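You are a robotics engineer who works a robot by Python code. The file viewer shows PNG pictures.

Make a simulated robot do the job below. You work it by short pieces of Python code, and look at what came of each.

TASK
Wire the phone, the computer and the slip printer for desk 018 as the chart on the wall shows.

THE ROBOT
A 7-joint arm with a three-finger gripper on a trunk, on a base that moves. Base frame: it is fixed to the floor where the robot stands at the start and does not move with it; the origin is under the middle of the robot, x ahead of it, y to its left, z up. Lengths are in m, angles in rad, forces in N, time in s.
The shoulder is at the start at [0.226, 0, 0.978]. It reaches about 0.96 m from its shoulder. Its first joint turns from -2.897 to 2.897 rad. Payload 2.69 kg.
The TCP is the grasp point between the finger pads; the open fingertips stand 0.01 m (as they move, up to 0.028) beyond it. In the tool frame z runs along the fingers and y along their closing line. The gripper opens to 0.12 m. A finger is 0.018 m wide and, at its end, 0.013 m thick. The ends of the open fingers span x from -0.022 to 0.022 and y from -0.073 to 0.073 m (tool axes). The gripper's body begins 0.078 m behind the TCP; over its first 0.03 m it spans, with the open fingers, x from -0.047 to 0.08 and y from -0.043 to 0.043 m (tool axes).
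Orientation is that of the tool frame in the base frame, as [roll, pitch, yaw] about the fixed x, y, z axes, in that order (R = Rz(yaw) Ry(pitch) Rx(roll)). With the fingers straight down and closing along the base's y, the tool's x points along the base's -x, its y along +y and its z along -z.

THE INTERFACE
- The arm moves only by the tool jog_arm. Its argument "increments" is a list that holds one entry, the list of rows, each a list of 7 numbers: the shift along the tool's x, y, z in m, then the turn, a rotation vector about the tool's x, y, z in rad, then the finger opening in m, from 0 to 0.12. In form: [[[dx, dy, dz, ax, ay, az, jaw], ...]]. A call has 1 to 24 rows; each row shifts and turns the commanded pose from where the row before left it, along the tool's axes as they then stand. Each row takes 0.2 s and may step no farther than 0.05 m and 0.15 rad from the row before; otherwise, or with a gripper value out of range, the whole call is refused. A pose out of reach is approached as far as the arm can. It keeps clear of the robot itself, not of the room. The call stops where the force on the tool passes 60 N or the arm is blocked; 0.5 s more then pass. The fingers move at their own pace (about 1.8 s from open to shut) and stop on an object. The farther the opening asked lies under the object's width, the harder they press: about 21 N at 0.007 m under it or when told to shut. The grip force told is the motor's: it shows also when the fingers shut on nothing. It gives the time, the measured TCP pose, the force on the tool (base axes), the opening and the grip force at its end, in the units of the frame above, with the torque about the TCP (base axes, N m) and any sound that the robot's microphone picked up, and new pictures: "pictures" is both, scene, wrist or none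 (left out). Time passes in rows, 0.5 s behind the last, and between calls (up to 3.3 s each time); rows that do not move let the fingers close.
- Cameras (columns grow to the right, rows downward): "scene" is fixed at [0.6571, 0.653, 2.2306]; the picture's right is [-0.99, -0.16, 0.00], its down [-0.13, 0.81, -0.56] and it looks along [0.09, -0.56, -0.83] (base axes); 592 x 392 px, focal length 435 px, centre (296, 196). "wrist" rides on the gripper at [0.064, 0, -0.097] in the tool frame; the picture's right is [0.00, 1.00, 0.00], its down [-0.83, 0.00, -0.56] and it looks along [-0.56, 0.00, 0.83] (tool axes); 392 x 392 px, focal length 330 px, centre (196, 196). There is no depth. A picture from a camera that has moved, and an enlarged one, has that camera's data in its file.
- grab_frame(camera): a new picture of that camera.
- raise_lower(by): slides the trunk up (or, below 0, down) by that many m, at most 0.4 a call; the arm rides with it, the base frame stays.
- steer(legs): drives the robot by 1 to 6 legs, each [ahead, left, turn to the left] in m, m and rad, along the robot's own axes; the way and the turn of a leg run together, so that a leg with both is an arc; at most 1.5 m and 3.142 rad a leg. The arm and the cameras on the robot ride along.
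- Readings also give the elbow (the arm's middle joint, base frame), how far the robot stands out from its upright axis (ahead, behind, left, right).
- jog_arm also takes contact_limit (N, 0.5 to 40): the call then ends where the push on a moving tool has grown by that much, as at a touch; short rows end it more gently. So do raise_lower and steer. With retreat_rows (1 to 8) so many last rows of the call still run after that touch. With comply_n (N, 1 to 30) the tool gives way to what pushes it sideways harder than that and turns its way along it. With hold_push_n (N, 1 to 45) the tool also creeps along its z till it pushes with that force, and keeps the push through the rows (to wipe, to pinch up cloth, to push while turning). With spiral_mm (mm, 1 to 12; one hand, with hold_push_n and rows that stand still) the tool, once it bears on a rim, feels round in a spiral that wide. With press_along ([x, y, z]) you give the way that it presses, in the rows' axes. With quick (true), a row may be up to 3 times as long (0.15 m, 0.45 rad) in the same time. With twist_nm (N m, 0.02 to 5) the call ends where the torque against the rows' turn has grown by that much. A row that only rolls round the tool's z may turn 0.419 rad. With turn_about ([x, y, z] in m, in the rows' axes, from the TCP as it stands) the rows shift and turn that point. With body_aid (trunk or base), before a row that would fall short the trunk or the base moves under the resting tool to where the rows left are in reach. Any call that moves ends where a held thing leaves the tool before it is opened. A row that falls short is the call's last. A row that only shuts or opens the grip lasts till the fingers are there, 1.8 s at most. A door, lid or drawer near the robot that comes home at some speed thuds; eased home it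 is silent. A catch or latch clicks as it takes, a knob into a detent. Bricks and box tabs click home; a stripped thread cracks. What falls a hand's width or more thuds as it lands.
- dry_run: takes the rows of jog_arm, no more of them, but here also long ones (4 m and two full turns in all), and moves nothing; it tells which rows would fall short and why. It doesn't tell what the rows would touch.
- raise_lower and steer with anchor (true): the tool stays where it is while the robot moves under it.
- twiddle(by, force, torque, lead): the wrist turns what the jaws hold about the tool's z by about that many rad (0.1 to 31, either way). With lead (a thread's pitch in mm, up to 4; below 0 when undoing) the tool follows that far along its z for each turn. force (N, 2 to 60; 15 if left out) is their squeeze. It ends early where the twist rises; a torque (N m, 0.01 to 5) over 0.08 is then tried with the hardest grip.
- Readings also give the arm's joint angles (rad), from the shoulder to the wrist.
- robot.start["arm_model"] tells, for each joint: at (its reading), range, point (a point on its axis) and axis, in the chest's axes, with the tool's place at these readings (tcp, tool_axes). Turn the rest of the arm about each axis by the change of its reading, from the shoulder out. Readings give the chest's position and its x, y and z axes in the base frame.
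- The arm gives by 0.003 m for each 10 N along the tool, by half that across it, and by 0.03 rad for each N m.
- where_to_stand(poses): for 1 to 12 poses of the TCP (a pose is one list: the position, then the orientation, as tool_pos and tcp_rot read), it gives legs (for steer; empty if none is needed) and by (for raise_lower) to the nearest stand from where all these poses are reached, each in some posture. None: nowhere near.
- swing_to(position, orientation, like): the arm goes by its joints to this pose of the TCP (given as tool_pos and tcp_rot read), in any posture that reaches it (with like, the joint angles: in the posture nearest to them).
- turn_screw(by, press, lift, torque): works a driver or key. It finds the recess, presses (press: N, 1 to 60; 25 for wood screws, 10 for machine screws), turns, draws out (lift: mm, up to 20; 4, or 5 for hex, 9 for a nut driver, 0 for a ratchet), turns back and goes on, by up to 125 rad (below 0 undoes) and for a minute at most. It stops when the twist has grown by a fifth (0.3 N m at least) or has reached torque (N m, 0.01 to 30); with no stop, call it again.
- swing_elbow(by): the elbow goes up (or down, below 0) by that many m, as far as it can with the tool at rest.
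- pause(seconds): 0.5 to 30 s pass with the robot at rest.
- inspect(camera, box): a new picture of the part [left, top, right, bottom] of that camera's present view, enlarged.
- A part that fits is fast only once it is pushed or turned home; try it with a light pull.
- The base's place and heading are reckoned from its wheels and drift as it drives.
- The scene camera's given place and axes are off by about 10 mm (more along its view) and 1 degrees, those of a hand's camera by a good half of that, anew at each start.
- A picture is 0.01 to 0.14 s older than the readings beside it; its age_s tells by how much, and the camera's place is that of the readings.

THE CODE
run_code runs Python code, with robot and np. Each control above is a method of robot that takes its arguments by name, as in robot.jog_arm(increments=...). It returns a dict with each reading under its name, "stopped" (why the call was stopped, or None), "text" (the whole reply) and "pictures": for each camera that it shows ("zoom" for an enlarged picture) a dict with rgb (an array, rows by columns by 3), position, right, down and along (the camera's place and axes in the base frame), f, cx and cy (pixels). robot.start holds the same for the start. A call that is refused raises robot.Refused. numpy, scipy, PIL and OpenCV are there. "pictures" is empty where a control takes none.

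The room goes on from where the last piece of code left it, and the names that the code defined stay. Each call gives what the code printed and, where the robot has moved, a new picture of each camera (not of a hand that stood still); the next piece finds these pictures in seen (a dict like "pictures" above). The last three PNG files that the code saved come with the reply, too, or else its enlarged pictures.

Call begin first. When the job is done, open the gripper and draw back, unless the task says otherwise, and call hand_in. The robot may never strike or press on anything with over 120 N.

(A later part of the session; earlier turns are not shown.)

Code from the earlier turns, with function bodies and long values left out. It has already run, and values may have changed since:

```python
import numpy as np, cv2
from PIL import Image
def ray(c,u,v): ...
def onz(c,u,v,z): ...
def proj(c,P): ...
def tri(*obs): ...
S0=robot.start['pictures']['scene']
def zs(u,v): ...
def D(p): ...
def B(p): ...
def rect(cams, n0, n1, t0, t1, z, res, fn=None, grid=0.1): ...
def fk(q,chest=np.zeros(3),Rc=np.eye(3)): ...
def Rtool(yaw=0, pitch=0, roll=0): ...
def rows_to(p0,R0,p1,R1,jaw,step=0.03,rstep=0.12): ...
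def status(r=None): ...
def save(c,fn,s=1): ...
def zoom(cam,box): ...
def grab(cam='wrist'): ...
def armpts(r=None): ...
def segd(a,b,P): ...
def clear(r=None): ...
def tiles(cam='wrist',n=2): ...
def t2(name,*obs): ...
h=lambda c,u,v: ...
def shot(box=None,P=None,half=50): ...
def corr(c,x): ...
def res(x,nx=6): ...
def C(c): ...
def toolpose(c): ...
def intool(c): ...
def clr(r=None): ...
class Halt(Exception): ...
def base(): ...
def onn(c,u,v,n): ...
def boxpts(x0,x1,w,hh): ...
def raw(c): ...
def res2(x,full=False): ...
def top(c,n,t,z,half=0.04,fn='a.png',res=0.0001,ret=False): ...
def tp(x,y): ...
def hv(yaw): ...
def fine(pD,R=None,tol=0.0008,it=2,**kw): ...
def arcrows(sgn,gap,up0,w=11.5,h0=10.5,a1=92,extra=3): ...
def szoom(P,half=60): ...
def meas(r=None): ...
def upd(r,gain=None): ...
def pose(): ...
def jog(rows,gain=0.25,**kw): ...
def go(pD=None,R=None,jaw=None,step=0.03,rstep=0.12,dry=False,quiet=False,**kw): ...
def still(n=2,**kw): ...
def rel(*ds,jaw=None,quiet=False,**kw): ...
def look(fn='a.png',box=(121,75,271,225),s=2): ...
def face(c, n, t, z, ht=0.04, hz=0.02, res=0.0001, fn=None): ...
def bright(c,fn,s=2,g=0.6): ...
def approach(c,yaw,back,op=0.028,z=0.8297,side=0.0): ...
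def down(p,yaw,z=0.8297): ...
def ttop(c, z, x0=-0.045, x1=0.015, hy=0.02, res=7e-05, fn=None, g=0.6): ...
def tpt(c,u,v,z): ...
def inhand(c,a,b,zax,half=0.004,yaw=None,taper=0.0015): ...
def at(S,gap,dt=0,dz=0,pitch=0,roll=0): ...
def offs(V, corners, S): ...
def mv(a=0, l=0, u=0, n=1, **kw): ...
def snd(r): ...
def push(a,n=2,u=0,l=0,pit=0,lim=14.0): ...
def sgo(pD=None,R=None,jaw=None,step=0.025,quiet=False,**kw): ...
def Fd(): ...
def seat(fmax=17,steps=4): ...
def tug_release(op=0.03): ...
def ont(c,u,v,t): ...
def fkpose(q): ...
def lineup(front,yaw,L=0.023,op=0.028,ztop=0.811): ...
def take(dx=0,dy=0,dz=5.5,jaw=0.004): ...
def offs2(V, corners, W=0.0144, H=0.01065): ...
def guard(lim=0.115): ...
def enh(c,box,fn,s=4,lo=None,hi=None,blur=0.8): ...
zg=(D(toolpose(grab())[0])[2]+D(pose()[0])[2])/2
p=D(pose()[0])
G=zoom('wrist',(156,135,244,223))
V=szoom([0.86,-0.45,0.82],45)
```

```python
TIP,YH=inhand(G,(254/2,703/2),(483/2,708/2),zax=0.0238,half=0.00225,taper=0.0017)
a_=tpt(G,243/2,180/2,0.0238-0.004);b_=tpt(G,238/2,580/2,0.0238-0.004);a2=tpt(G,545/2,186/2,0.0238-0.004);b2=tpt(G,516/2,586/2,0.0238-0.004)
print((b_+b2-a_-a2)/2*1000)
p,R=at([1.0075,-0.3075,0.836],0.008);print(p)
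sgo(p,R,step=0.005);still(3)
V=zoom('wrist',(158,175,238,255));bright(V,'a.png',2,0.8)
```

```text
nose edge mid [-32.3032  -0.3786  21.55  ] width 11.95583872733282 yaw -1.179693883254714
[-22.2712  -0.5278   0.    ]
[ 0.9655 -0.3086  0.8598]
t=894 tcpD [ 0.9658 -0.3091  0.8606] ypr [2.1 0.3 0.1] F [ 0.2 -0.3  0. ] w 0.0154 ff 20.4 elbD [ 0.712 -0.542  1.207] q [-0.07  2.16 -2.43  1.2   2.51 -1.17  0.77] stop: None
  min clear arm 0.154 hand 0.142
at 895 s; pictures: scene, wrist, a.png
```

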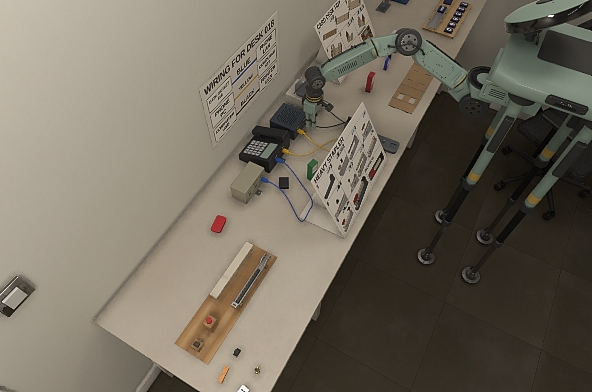

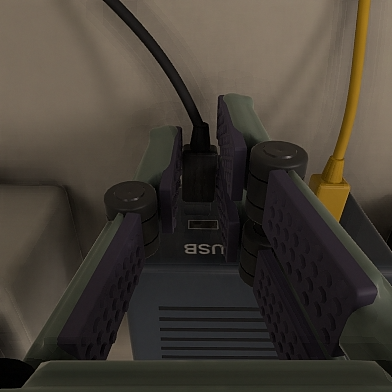

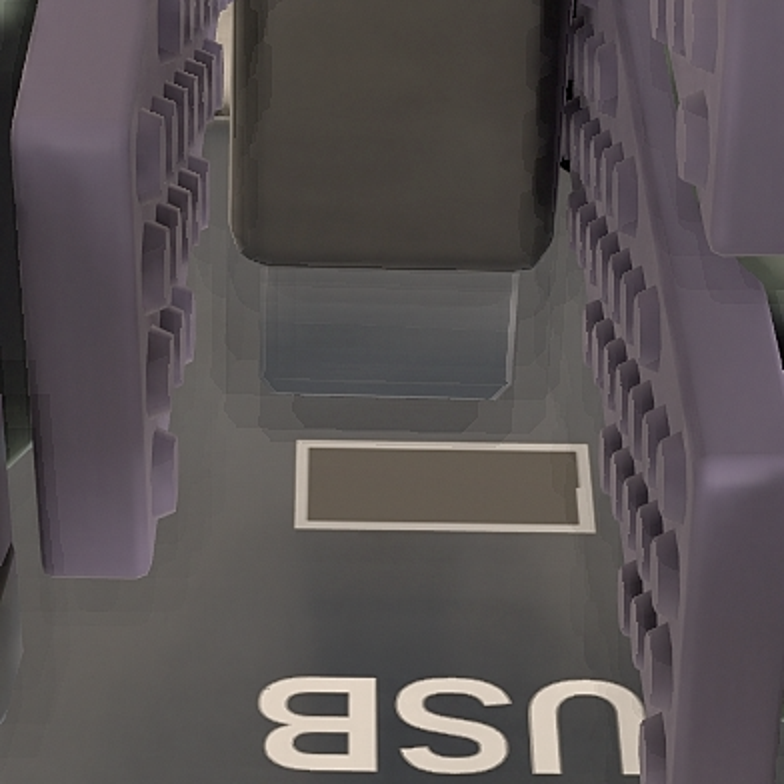

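```python
o=offs2(V,np.array([(296,440),(587,444),(595,534),(294,529)])/2,W=0.0149,H=0.00715)
mv(o[0]-3,o[1]*0.9,o[2],n=2);still(3)
V=zoom('wrist',(158,175,238,255));bright(V,'a.png',2,0.8)
```

```text
by size: ahead 8.1 left 3.2 up -2.4  rms 0.28 socket at [ 1.0078 -0.3046  0.834 ]
t=896 tcpD [ 0.9713 -0.3052  0.8585] ypr [ 2.1  0.2 -0. ] F [ 1.5 -1.3 -0.3] w 0.0154 ff 20.6 elbD [ 0.717 -0.545  1.198] q [-0.06  2.13 -2.4   1.16  2.48 -1.2   0.78] stop: None
at 896 s; pictures: scene, wrist, a.png
```

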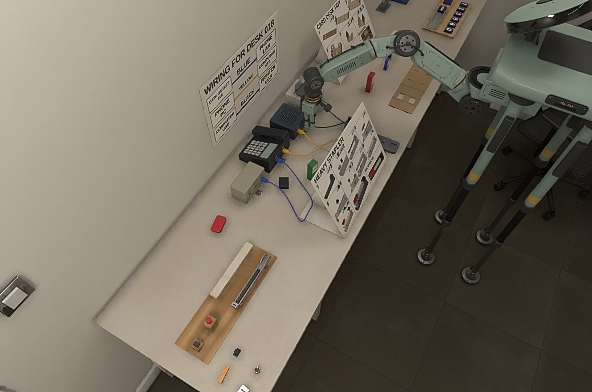

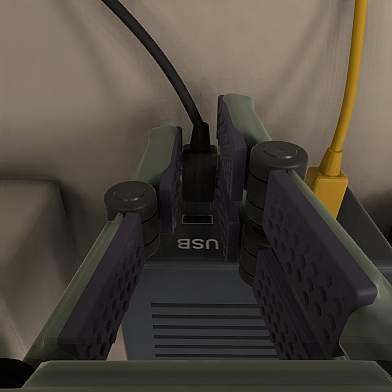

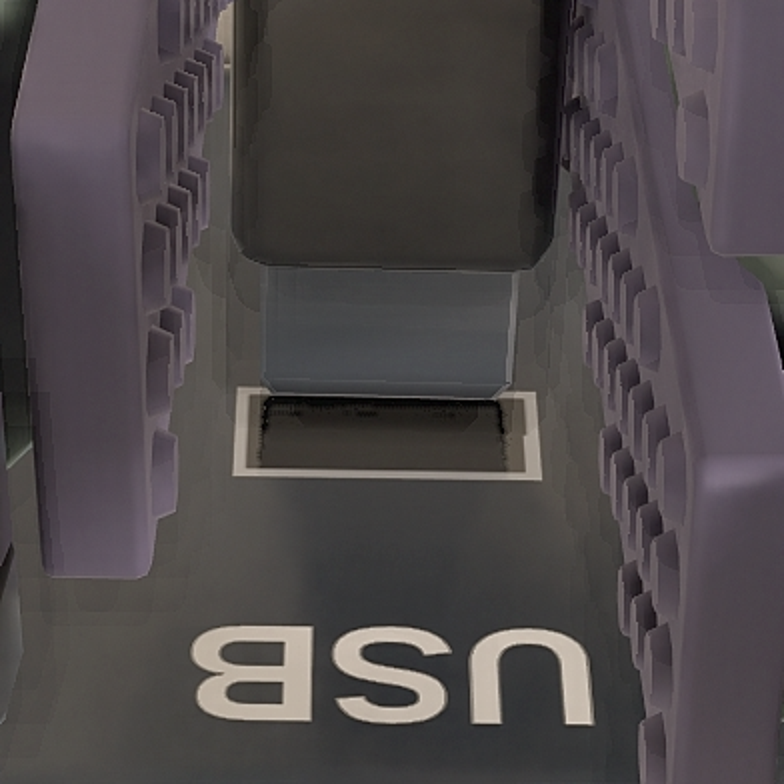

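```python
o=offs2(V,np.array([(237,387),(536,392),(542,481),(233,476)])/2,W=0.0149,H=0.00715)
mv(o[0]-1.8,o[1],o[2],n=1,quiet=True);still(2)
V=zoom('wrist',(158,175,238,255));bright(V,'b.png',1.5,0.8)
r=push(5.5,n=3,lim=8);still(2);print(Fd())
V=zoom('wrist',(158,170,238,250));bright(V,'a.png',2,0.8)
```

```text
by size: ahead 3.5 left 0.2 up -0.6  rms 0.33 socket at [ 1.0085 -0.3045  0.8336]
t=899 tcpD [ 0.9725 -0.3042  0.8569] ypr [ 2.3 -0.4  0. ] F [-2.6 -0.3 -0.2] w 0.0154 ff 20.5 elbD [ 0.729 -0.554  1.181] q [-0.01  2.07 -2.26  1.14  2.36 -1.26  0.82] stop: stopped in row 3: the force on the tool changed by as much as was asked; the commanded pose now lies on the row's line, as far along as the tool got
axis-to-sign: upper 0.255 fore 0.150 hand 0.212 cam 0.164
torque [0.0, 0.06, 0.02]
[-3.4122  0.8756  0.1   ]
at 899 s; pictures: scene, wrist, b.png, a.png
```

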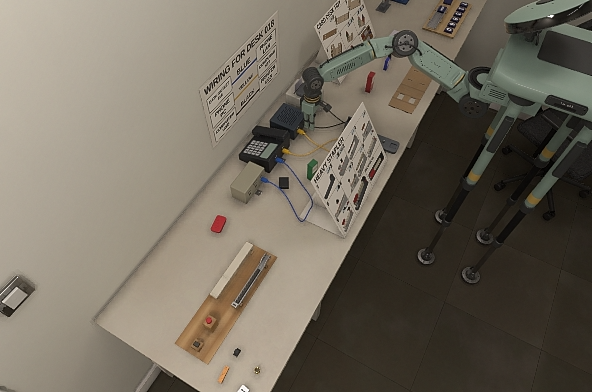

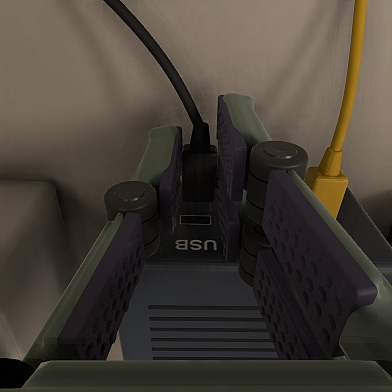

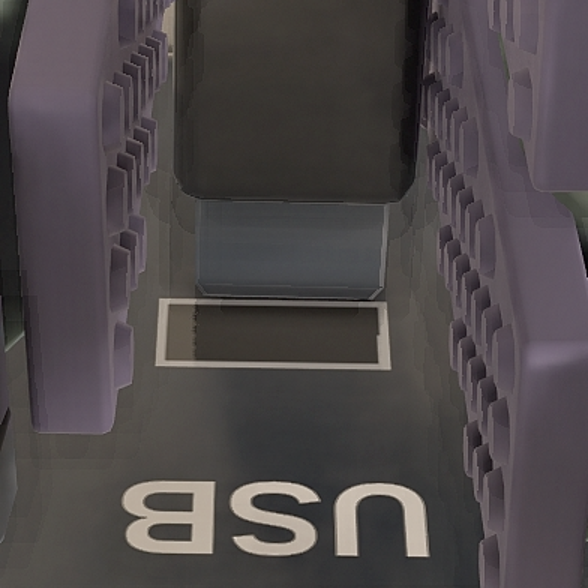

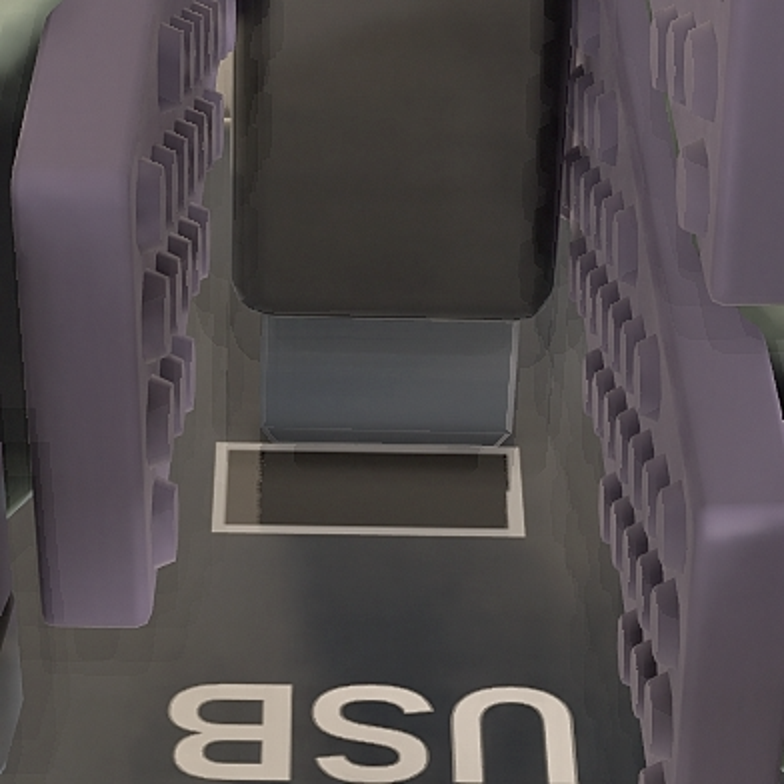

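```python
ct=intool(V)
def onx(ct,u,v,x):
    d=ct['along']+ct['right']*(u-ct['cx'])/ct['f']+ct['down']*(v-ct['cy'])/ct['f']
    return ct['position']+d*(x-ct['position'][0])/d[0]
Q=np.array([onx(ct,u/2,v/2,TIP[0]) for u,v in [(217,442),(519,447),(526,537),(212,532)]]);print(Q*1000,(Q.mean(0)-TIP)*1000)
d=(Q.mean(0)-TIP)*1000
mv(-3,0,0,quiet=True)
mv(0,d[1],-d[2],n=2);still(3)
V=zoom('wrist',(158,170,238,250));bright(V,'a.png',2,0.8)
```

```text
[[-34.0032  -8.4751  23.0185]
 [-34.0032   6.0441  22.7506]
 [-34.0032   6.1054  15.8929]
 [-34.0032  -8.4383  16.1398]] [-0.     -0.8124 -4.3496]
t=900 tcpD [ 0.9696 -0.3065  0.8611] ypr [ 2.3 -0.   0.2] F [-0.5  0.5 -0.6] w 0.0154 ff 21.0 elbD [ 0.729 -0.564  1.184] q [ 0.02  2.06 -2.2   1.16  2.3  -1.27  0.85] stop: None
at 901 s; pictures: scene, wrist, a.png
```

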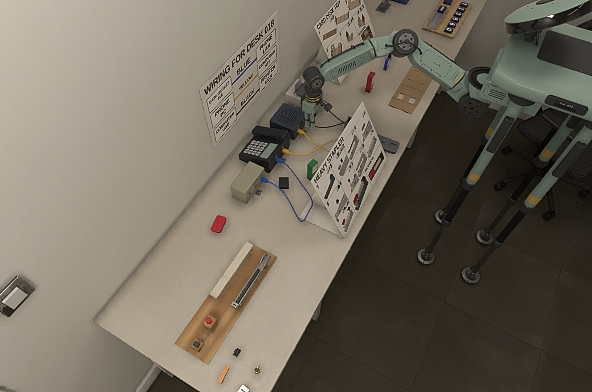

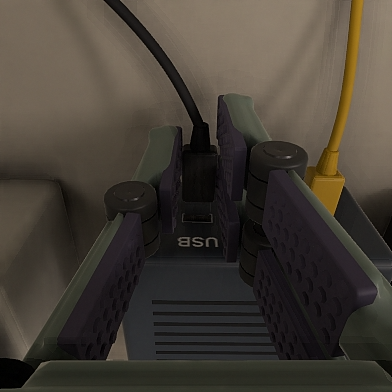

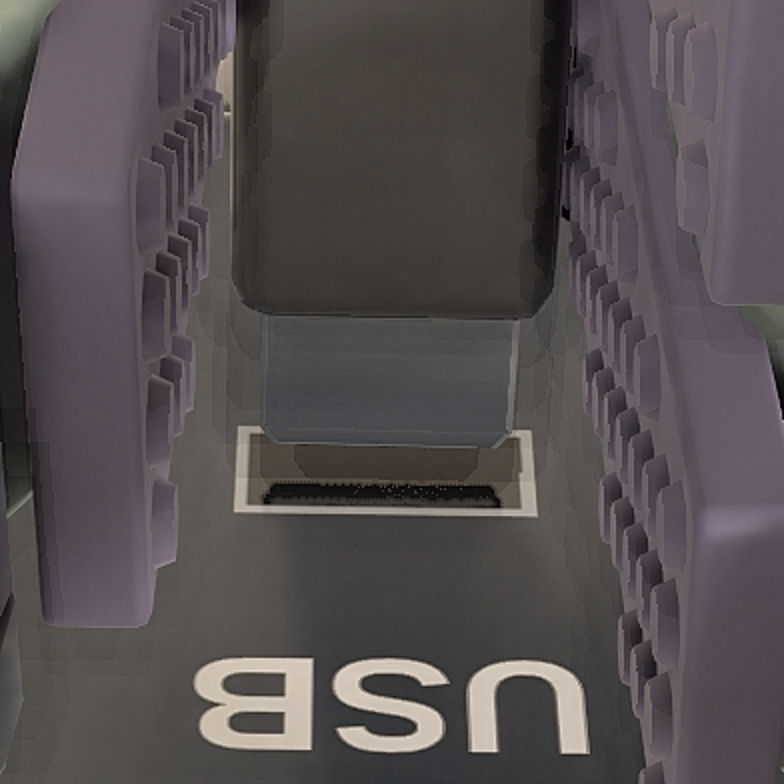

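```python
o=offs2(V,np.array([(237,425),(532,430),(538,518),(234,513)])/2,W=0.01453,H=0.00687)
r=push(6.5,n=3,lim=8,u=float(np.clip(o[2]*0.5,-0.5,0.5)));still(2);print(Fd())
V=zoom('wrist',(158,170,238,250));bright(V,'a.png',2,0.8)
```

```text
by size: ahead 1.8 left 0.1 up 0.6  rms 0.43 socket at [ 1.0053 -0.3044  0.8378]
t=902 tcpD [ 0.9759 -0.3063  0.8614] ypr [ 2.3 -0.3  0.1] F [-5.7  0.5  1.3] w 0.0154 ff 20.9 elbD [ 0.738 -0.569  1.159] q [ 0.04  1.99 -2.09  1.13  2.19 -1.34  0.87] stop: None
axis-to-sign: upper 0.262 fore 0.156 hand 0.215 cam 0.165
torque [0.02, 0.08, 0.0]
[-6.1586 -0.348   1.1   ]
at 903 s; pictures: scene, wrist, a.png
```

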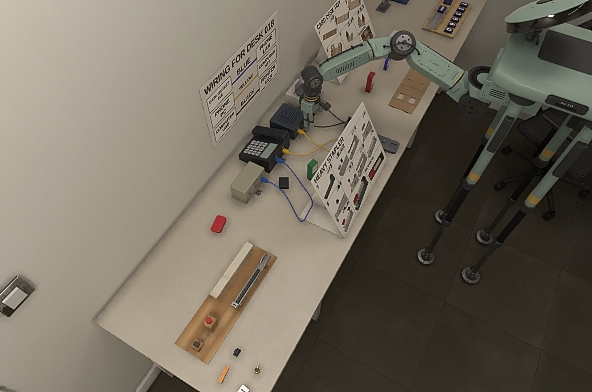

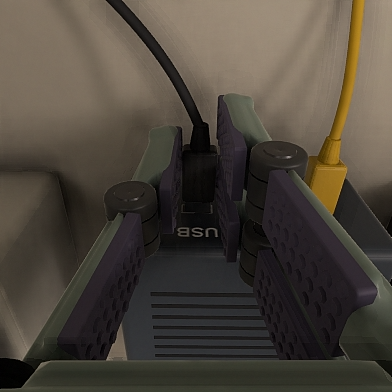

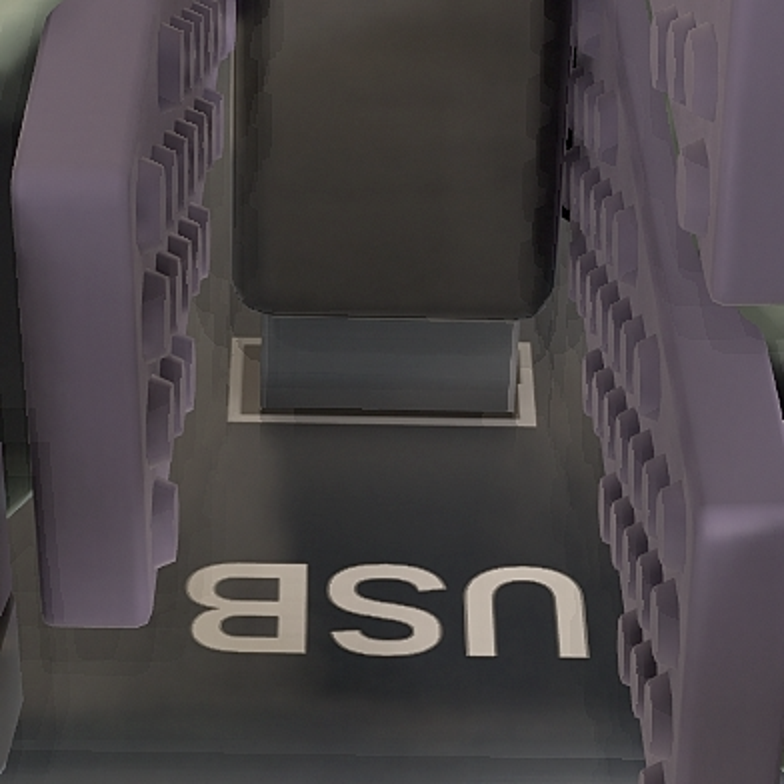

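```python
ims=[];snap=False
for k in range(6):
    F=Fd();r=push(2.0 if snap else 3.0,n=2,l=float(np.clip(F[1]*0.12,-0.5,0.5)),u=float(np.clip(F[2]*0.12,-0.5,0.5)),pit=0.15,lim=10)
    snap=snap or 'heard' in r['text']
    V=zoom('wrist',(158,165,238,245));ims.append(np.clip((V['rgb']/255.)**0.6*255,0,255).astype(np.uint8))
    if -Fd()[0]>(14.5 if snap else 19): break
print('snap',snap)
Image.fromarray(np.hstack(ims[-3:])).save('a.png')
```

```text
t=903 tcpD [ 0.9777 -0.3061  0.8618] ypr [ 2.4 -0.4  0.3] F [-9.1 -0.2  0.3] w 0.0154 ff 21.0 elbD [ 0.742 -0.573  1.151] q [ 0.06  1.96 -2.03  1.11  2.14 -1.37  0.88] stop: None
axis-to-sign: upper 0.262 fore 0.159 hand 0.218 cam 0.166
torque [0.07, 0.2, -0.01]
t=904 tcpD [ 0.9763 -0.3061  0.8619] ypr [ 2.3 -0.2  0. ] F [-10.   -1.1  -0.9] w 0.0154 ff 20.8 elbD [ 0.742 -0.577  1.144] q [ 0.07  1.93 -1.98  1.11  2.09 -1.4   0.9 ] stop: None
axis-to-sign: upper 0.262 fore 0.159 hand 0.217 cam 0.166
torque [0.01, 0.24, -0.09]
t=905 tcpD [ 0.9805 -0.3052  0.8613] ypr [ 2.3 -0.2  0. ] F [-9.2 -2.1 -0.5] w 0.0154 ff 20.4 elbD [ 0.742 -0.574  1.14 ] q [ 0.06  1.93 -1.98  1.09  2.09 -1.4   0.89] stop: None
axis-to-sign: upper 0.260 fore 0.160 hand 0.221 cam 0.170
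SOUND ['heard: snap']
torque [0.03, 0.26, -0.04]
t=906 tcpD [ 0.9809 -0.3053  0.8612] ypr [ 2.3 -0.2  0. ] F [-13.   -1.8   0.3] w 0.0154 ff 20.6 elbD [ 0.748 -0.575  1.143] q [ 0.06  1.92 -1.98  1.09  2.09 -1.4   0.89] stop: None
axis-to-sign: upper 0.259 fore 0.160 hand 0.222 cam 0.171
torque [0.07, 0.26, -0.03]
t=906 tcpD [ 0.9821 -0.3053  0.8617] ypr [ 2.3 -0.7 -0.1] F [-17.8  -3.4   1.9] w 0.0154 ff 20.5 elbD [ 0.744 -0.572  1.138] q [ 0.06  1.92 -1.98  1.07  2.09 -1.41  0.88] stop: None
axis-to-sign: upper 0.257 fore 0.160 hand 0.224 cam 0.171
torque [0.09, 0.38, -0.05]
snap True
at 906 s; pictures: scene, wrist, a.png
```

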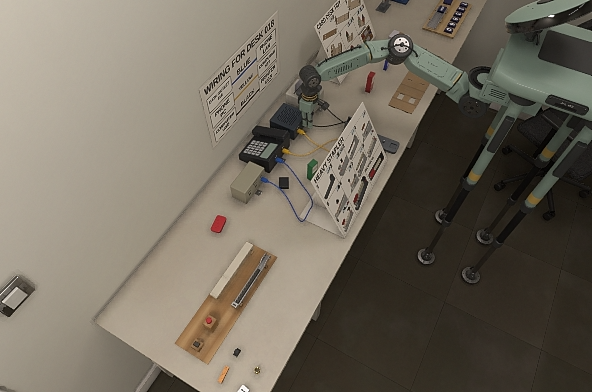

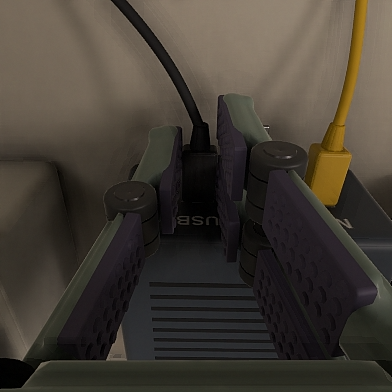

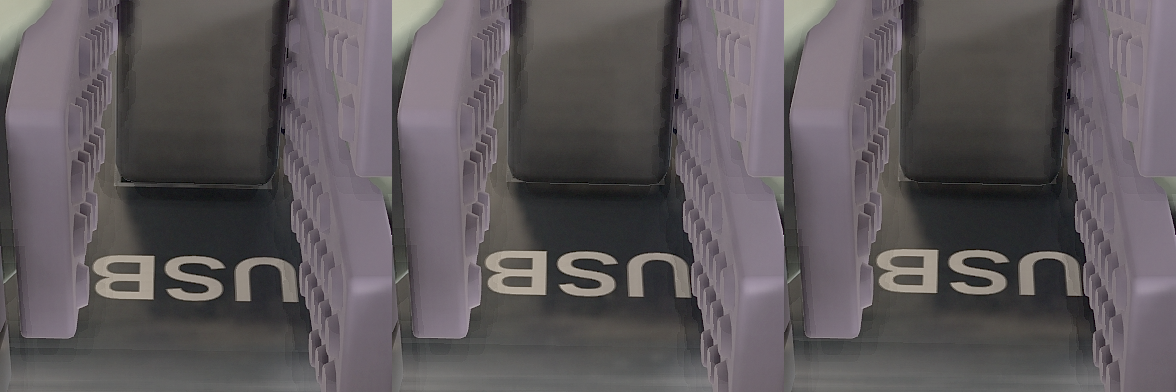

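```python
tug_release(op=0.027)
Ecu=shot(P=[1.0,-0.305,0.84],half=33);bright(Ecu,'c.png',1.5)
```

```text
F [-12.6829  -1.1501   0.6   ] [ 0.9821 -0.3054  0.8616]
F [-6.3021 -0.827   2.3   ] [ 0.9819 -0.3055  0.8613]
F [1.9664 1.8956 1.4   ] [ 0.9805 -0.3051  0.8606]
F [4.3923 4.2799 0.7   ] [ 0.9803 -0.3054  0.8606]
t=913 tcpD [ 0.973  -0.3063  0.8908] ypr [ 2.   0.9 -0.1] F [-0.   0.9 -0.7] w 0.0269 ff 0.0 elbD [ 0.741 -0.588  1.152] q [ 0.1   1.94 -1.88  1.14  2.03 -1.45  0.94] stop: None
at 913 s; pictures: scene, wrist, a.png, b.png, c.png
```

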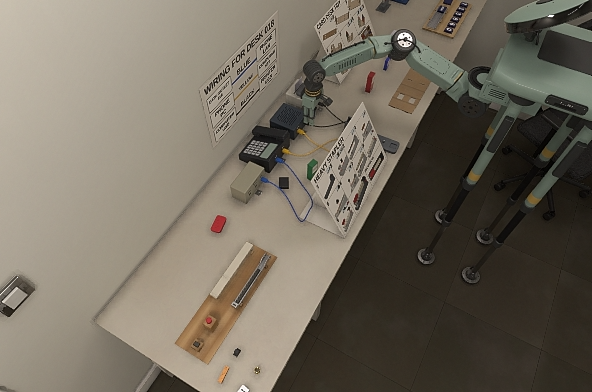

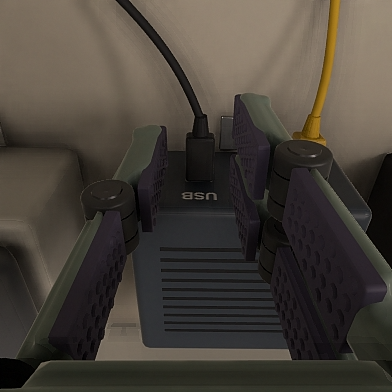

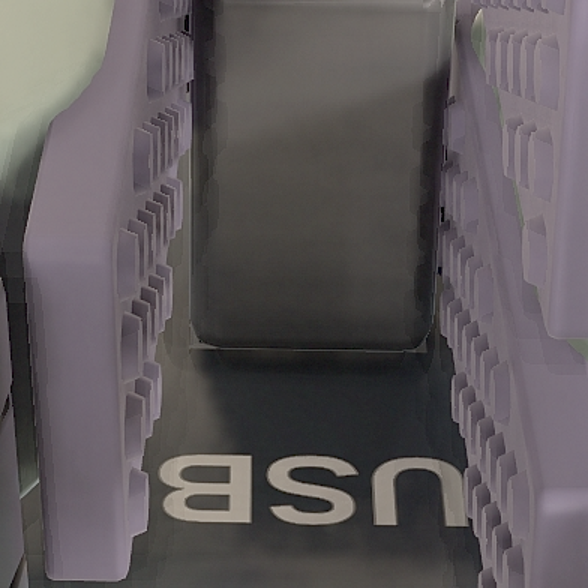

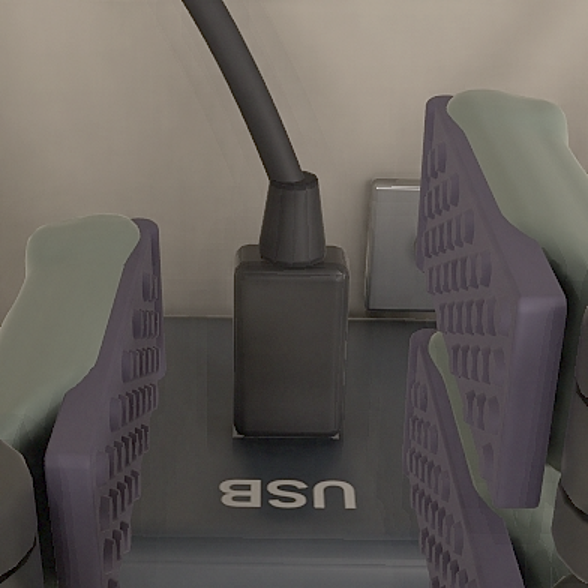

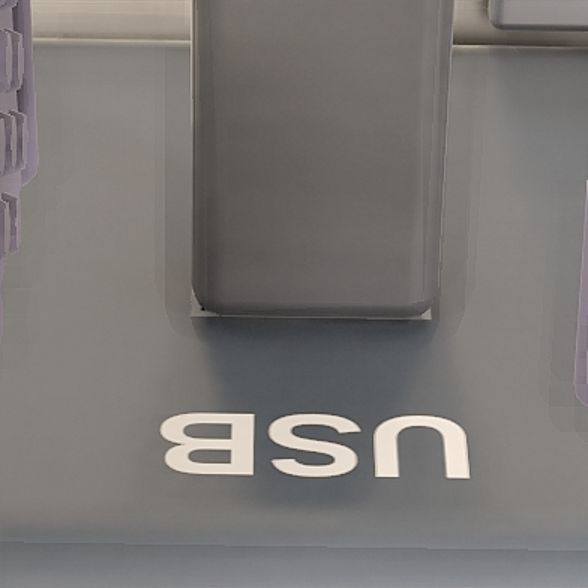

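```python
sgo((0.96,-0.32,0.905),Rtool(1.3,0))
sgo((0.96,-0.438,0.905),Rtool(1.3,0))
sgo((0.977,-0.438,0.89),Rtool(1.3,0),step=0.008);still(2)
c=shot();save(c,'a.png',2)
Epr=shot(P=[1.003,-0.438,0.838],half=33);bright(Epr,'c.png',1.5)
```

```text
t=913 tcpD [ 0.9592 -0.3189  0.9074] ypr [1.1 0.3 0.1] F [ 0.4 -0.8  0.2] w 0.0269 ff 0.1 elbD [ 0.742 -0.609  1.151] q [ 0.17  1.94 -1.8   1.22  2.   -1.5   1.  ] stop: None
  min clear arm 0.163 hand 0.127
t=915 tcpD [ 0.9585 -0.4399  0.9059] ypr [1.1 0.1 0. ] F [0.4 0.1 1. ] w 0.0269 ff 0.1 elbD [ 0.723 -0.716  1.142] q [ 0.49  1.89 -1.65  1.44  1.9  -1.54  0.94] stop: None
  min clear arm 0.171 hand 0.127
t=916 tcpD [ 0.9775 -0.4385  0.8903] ypr [ 1. -0. -0.] F [ 0.4 -0.9  0.4] w 0.0269 ff 0.0 elbD [ 0.73  -0.704  1.128] q [ 0.45  1.86 -1.67  1.36  1.87 -1.53  0.9 ] stop: None
  min clear arm 0.235 hand 0.173
at 916 s; pictures: scene, wrist, a.png, c.png
```

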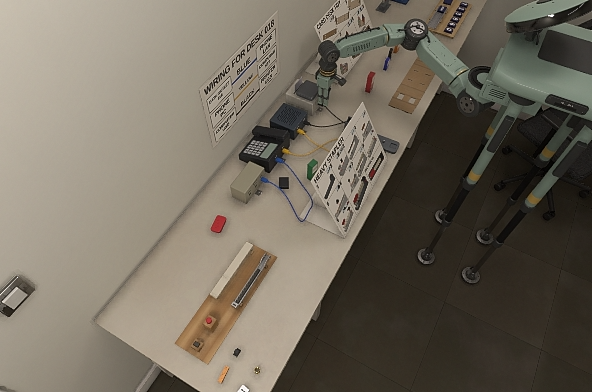

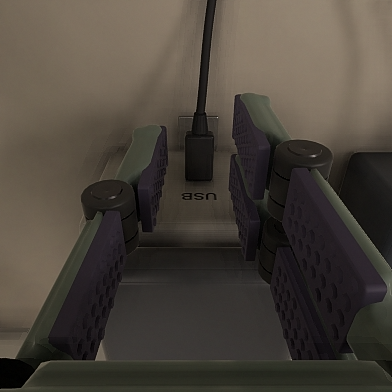

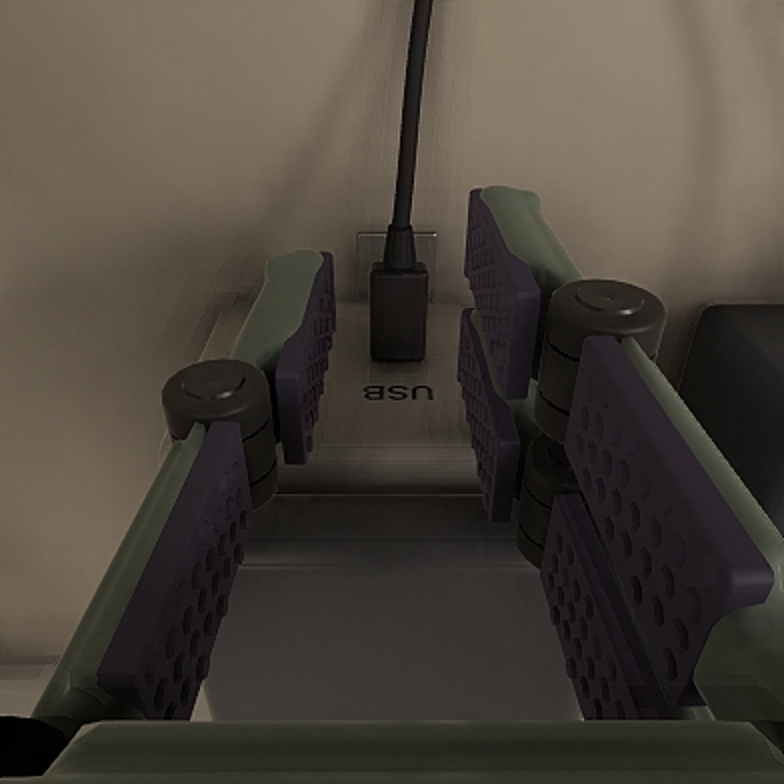

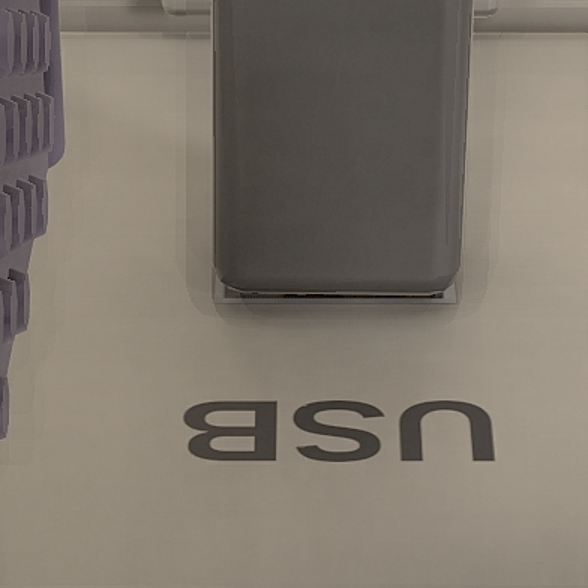

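```python
sgo((0.981,-0.438,0.872),Rtool(1.1,0),step=0.008)
sgo((0.983,-0.438,0.8608),Rtool(1.1,0),step=0.005,contact_limit=3.0);still(2)
c=look('a.png',(116,80,276,240),s=1.5);ttop(c,0.0208,fn='b.png')
```

```text
t=917 tcpD [ 0.9806 -0.4375  0.8726] ypr [ 1. -0. -0.] F [-0.  -0.2  0.5] w 0.0269 ff 0.1 elbD [ 0.736 -0.7    1.118] q [ 0.44  1.82 -1.69  1.36  1.84 -1.52  0.9 ] stop: None
  min clear arm 0.242 hand 0.190
t=918 tcpD [ 0.984  -0.4401  0.8608] ypr [ 1.   0.1 -0. ] F [0.3 0.1 0.1] w 0.0269 ff 0.2 elbD [ 0.733 -0.706  1.11 ] q [ 0.44  1.8  -1.7   1.35  1.83 -1.5   0.89] stop: None
  min clear arm 0.242 hand 0.201
at 918 s; pictures: scene, wrist, a.png, b.png
```

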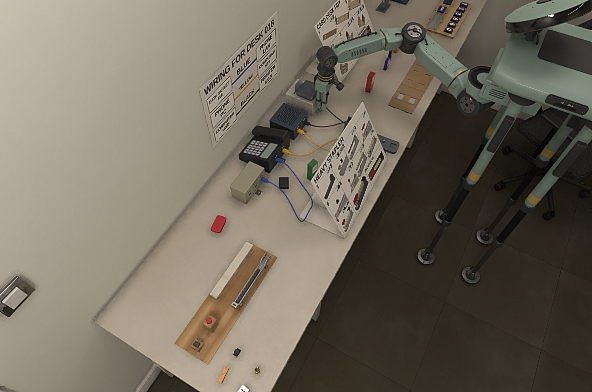

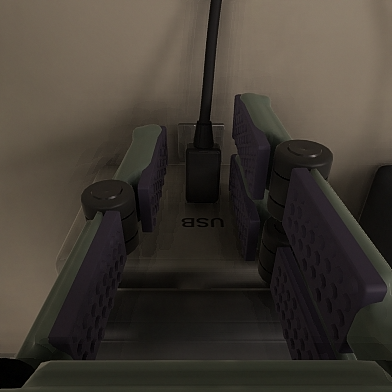

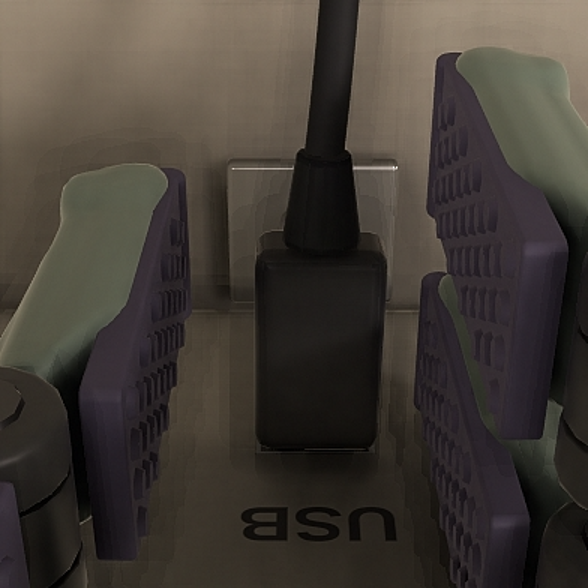

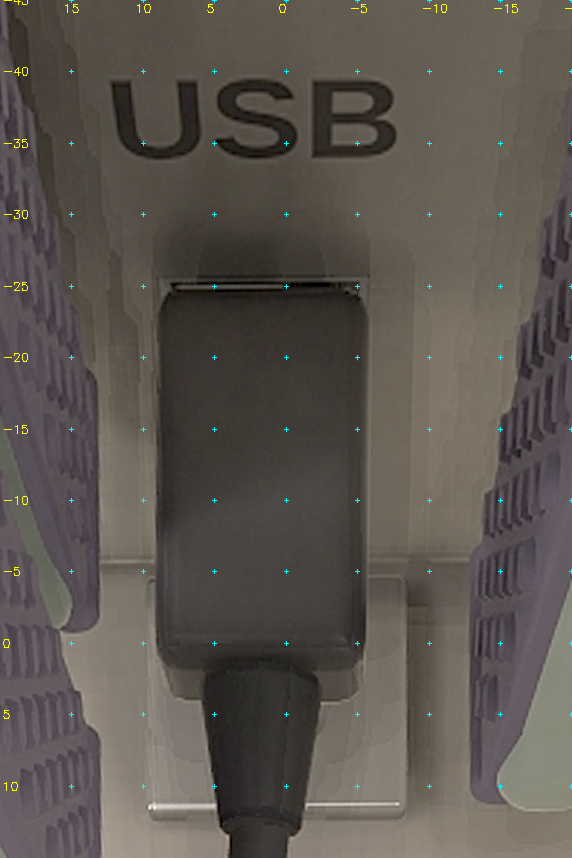

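```python
rel((0,1.2,0),quiet=True);still(2)
rel((0,0,0),jaw=0.004,quiet=True);still(3);status()
ims=[]
V=zoom('wrist',(158,165,238,245));ims.append(np.clip((V['rgb']/255.)**0.6*255,0,255).astype(np.uint8))
for k in range(5):
    F=Fd();r=push(2.5 if -F[0]<10 else 1.8,n=2,l=float(np.clip(F[1]*0.12,-0.5,0.5)),u=float(np.clip(F[2]*0.12,-0.5,0.5)),pit=0.15,lim=10)
    if -Fd()[0]>15: break
V=zoom('wrist',(158,165,238,245));ims.append(np.clip((V['rgb']/255.)**0.6*255,0,255).astype(np.uint8))
Image.fromarray(np.hstack(ims)).resize((1176,588)).save('a.png')
```

```text
t=921 tcpD [ 0.9823 -0.4388  0.8616] ypr [ 1. -0. -0.] F [ 0.6 -1.3  0.7] w 0.0152 ff 20.6 elbD [ 0.739 -0.701  1.112] q [ 0.44  1.81 -1.69  1.35  1.83 -1.51  0.9 ] stop: None
t=922 tcpD [ 0.9824 -0.4389  0.8616] ypr [ 1.1 -0.  -0. ] F [-5.5  0.2  2.3] w 0.0152 ff 20.2 elbD [ 0.736 -0.702  1.11 ] q [ 0.44  1.8  -1.69  1.35  1.83 -1.51  0.89] stop: None
axis-to-sign: upper 0.363 fore 0.242 hand 0.250 cam 0.207
torque [0.05, 0.06, 0.0]
t=922 tcpD [ 0.9832 -0.4386  0.8621] ypr [ 1.3 -0.4 -0. ] F [-11.1  -0.3   2. ] w 0.0152 ff 20.5 elbD [ 0.738 -0.699  1.111] q [ 0.43  1.8  -1.69  1.34  1.83 -1.52  0.88] stop: None
axis-to-sign: upper 0.360 fore 0.241 hand 0.250 cam 0.206
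torque [0.05, 0.23, 0.02]
t=923 tcpD [ 0.9835 -0.4386  0.8623] ypr [ 1.3 -0.7 -0.3] F [-16.7  -2.    0. ] w 0.0152 ff 20.2 elbD [ 0.738 -0.697  1.109] q [ 0.42  1.8  -1.69  1.33  1.83 -1.52  0.88] stop: None
axis-to-sign: upper 0.359 fore 0.242 hand 0.251 cam 0.206
torque [0.12, 0.45, 0.0]
at 923 s; pictures: scene, wrist, a.png
```

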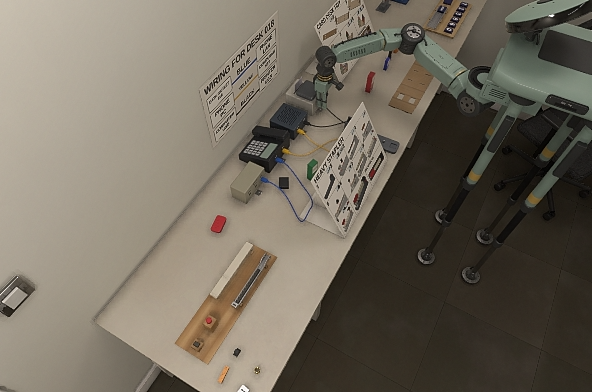

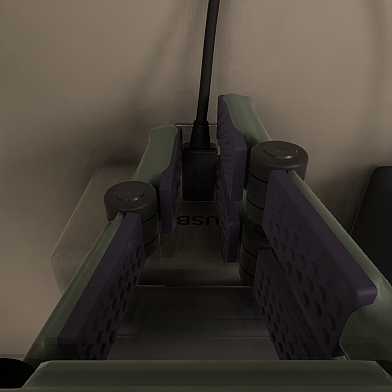

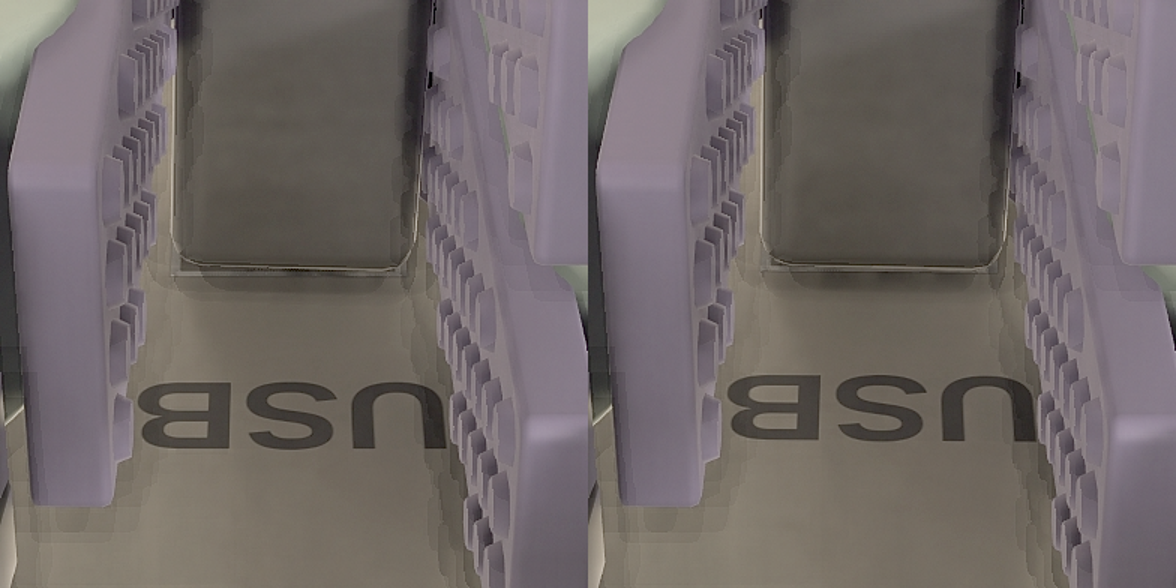

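```python
tug_release(op=0.027)
sgo((0.95,-0.44,0.93),Rtool(1,0))
sgo((0.93,-0.46,1.02),Rtool(60,0),jaw=0.1)
sgo((0.91,-0.50,1.08),Rtool(92,0))
c=shot();save(c,'c.png',2)
```

```text
F [-7.917  -0.7818  0.7   ] [ 0.9834 -0.4387  0.862 ]
F [ 0.4949  2.4197 -0.4   ] [ 0.9831 -0.4389  0.8618]
F [ 2.2081  1.2386 -0.1   ] [ 0.983  -0.4389  0.8618]
F [ 4.5597  2.9563 -0.1   ] [ 0.9829 -0.4389  0.8617]
t=929 tcpD [ 0.9747 -0.4385  0.8928] ypr [0.9 0.4 0. ] F [0.5 0.3 0.6] w 0.0273 ff 0.1 elbD [ 0.728 -0.707  1.129] q [ 0.46  1.85 -1.66  1.38  1.86 -1.53  0.91] stop: None
t=930 tcpD [ 0.9492 -0.4381  0.9295] ypr [ 0.9  0.2 -0.3] F [ 0.3 -0.5 -0.1] w 0.0273 ff 0.0 elbD [ 0.721 -0.718  1.15 ] q [ 0.5   1.91 -1.6   1.46  1.9  -1.59  0.96] stop: None
  min clear arm 0.236 hand 0.158
t=934 tcpD [ 0.9297 -0.4605  1.0198] ypr [60.1 -0.1  0.2] F [-0.5  0.3  0.2] w 0.0996 ff 0.0 elbD [ 0.704 -0.729  1.17 ] q [ 0.55  1.95 -1.4   1.42  1.93 -1.78 -0.08] stop: None
  min clear arm 0.236 hand 0.159
t=935 tcpD [ 0.9114 -0.5018  1.0812] ypr [92.1  0.3 -0.3] F [ 0.1  0.8 -1.5] w 0.0996 ff 0.0 elbD [ 0.684 -0.754  1.181] q [ 0.64  1.98 -1.26  1.42  1.95 -1.91 -0.67] stop: None
  min clear arm 0.281 hand 0.215
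at 935 s; pictures: scene, wrist, a.png, b.png, c.png
```

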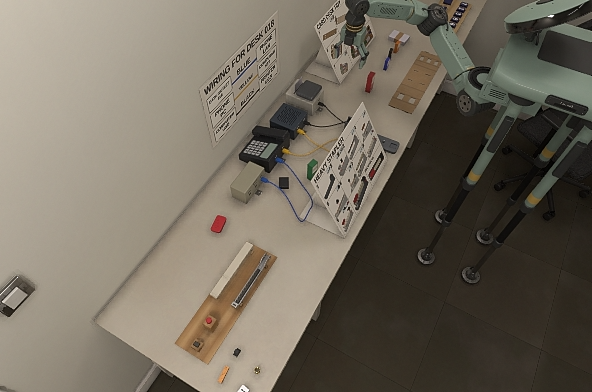

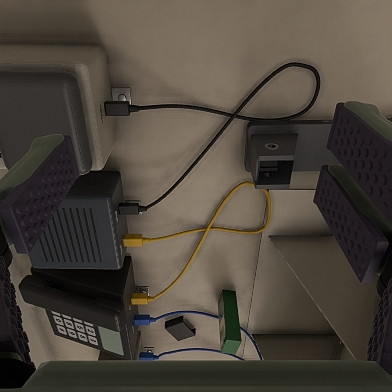

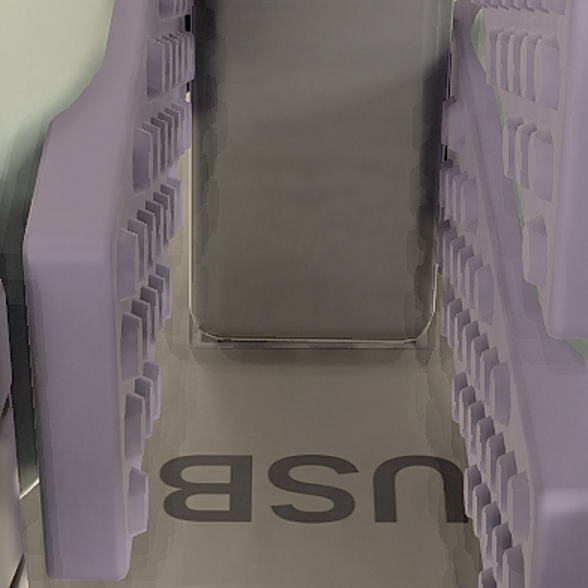

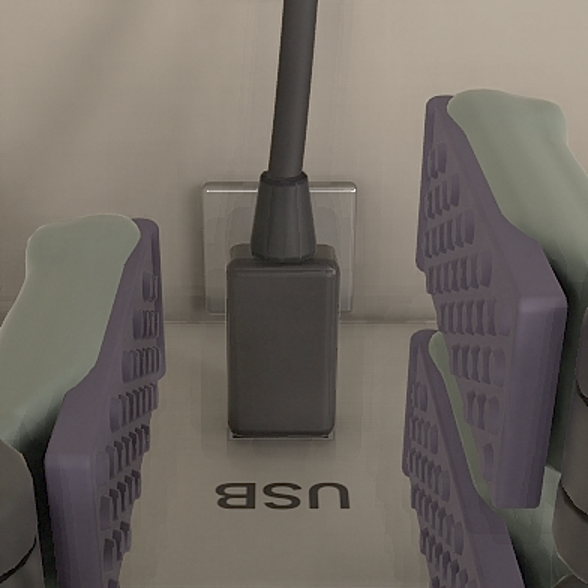

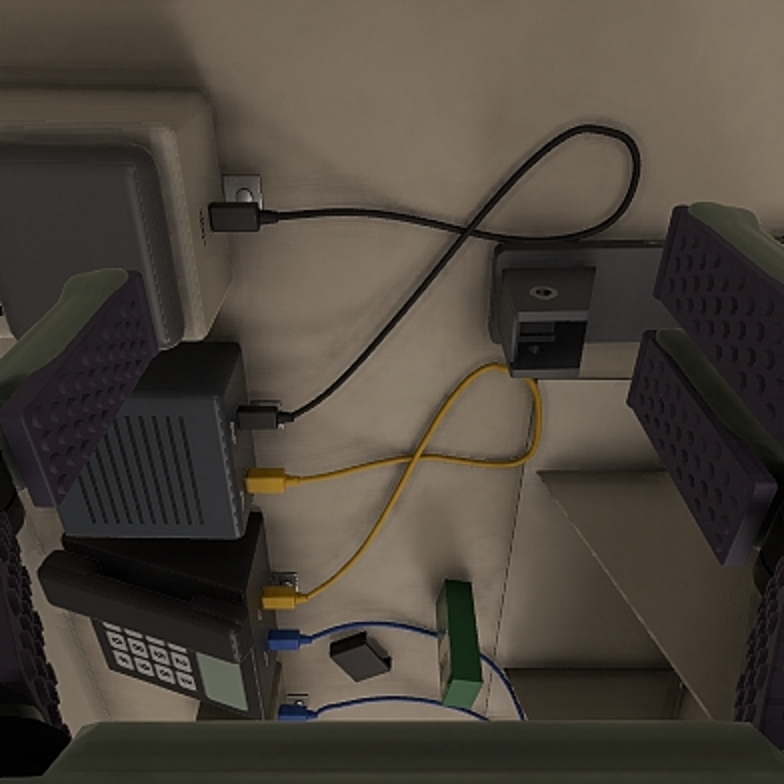

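```python
sgo((0.78,-0.58,1.08),Rtool(60,0),jaw=0.12)
sgo((0.74,-0.60,1.08),Rtool(20,0))
r=robot.steer(legs=[[-0.15,0,0]]);upd(r);print(r['stopped']);status();print(base())
S1=grab('scene')
a=S0['rgb'].astype(int);b=S1['rgb'].astype(int)
d=np.clip(np.abs(a-b).sum(2)*2,0,255).astype(np.uint8)
out=np.vstack([a[:, 150:500].astype(np.uint8)[:260],b[:,150:500].astype(np.uint8)[:260],np.dstack([d]*3)[:260,150:500]])
out=np.hstack([out[:260],out[260:520],out[520:]])
Image.fromarray(cv2.resize(out,None,fx=1.7,fy=1.7,interpolation=cv2.INTER_CUBIC)).save('a.png')
V=zoom('scene',(170,10,350,150));save(V,'b.png',1.8)
V=zoom('scene',(215,85,395,225));save(V,'c.png',2)
```

```text
t=938 tcpD [ 0.7809 -0.5789  1.08  ] ypr [59.8 -0.  -0.1] F [-0.3 -0.1  0.2] w 0.1199 ff 0.0 elbD [ 0.579 -0.858  1.197] q [ 1.09  2.01 -1.07  1.9   2.17 -1.84 -0.01] stop: None
  min clear arm 0.331 hand 0.230
t=940 tcpD [ 0.741  -0.5994  1.0793] ypr [19.9 -0.1  0. ] F [0.1 0.3 0. ] w 0.1199 ff 0.0 elbD [ 0.541 -0.881  1.204] q [ 1.24  2.02 -1.    2.02  2.24 -1.83  0.68] stop: None
  min clear arm 0.354 hand 0.253
None
t=941 tcpD [ 0.5928 -0.6033  1.0789] ypr [20.1 -0.1 -0.1] F [-0.4  0.5 -0.6] w 0.1199 ff 0.1 elbD [ 0.393 -0.882  1.206] q [ 1.24  2.02 -1.    2.02  2.24 -1.83  0.68] stop: None
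[ 0.027  -0.6036  1.407 ]
at 941 s; pictures: scene, wrist, a.png, b.png, c.png
```

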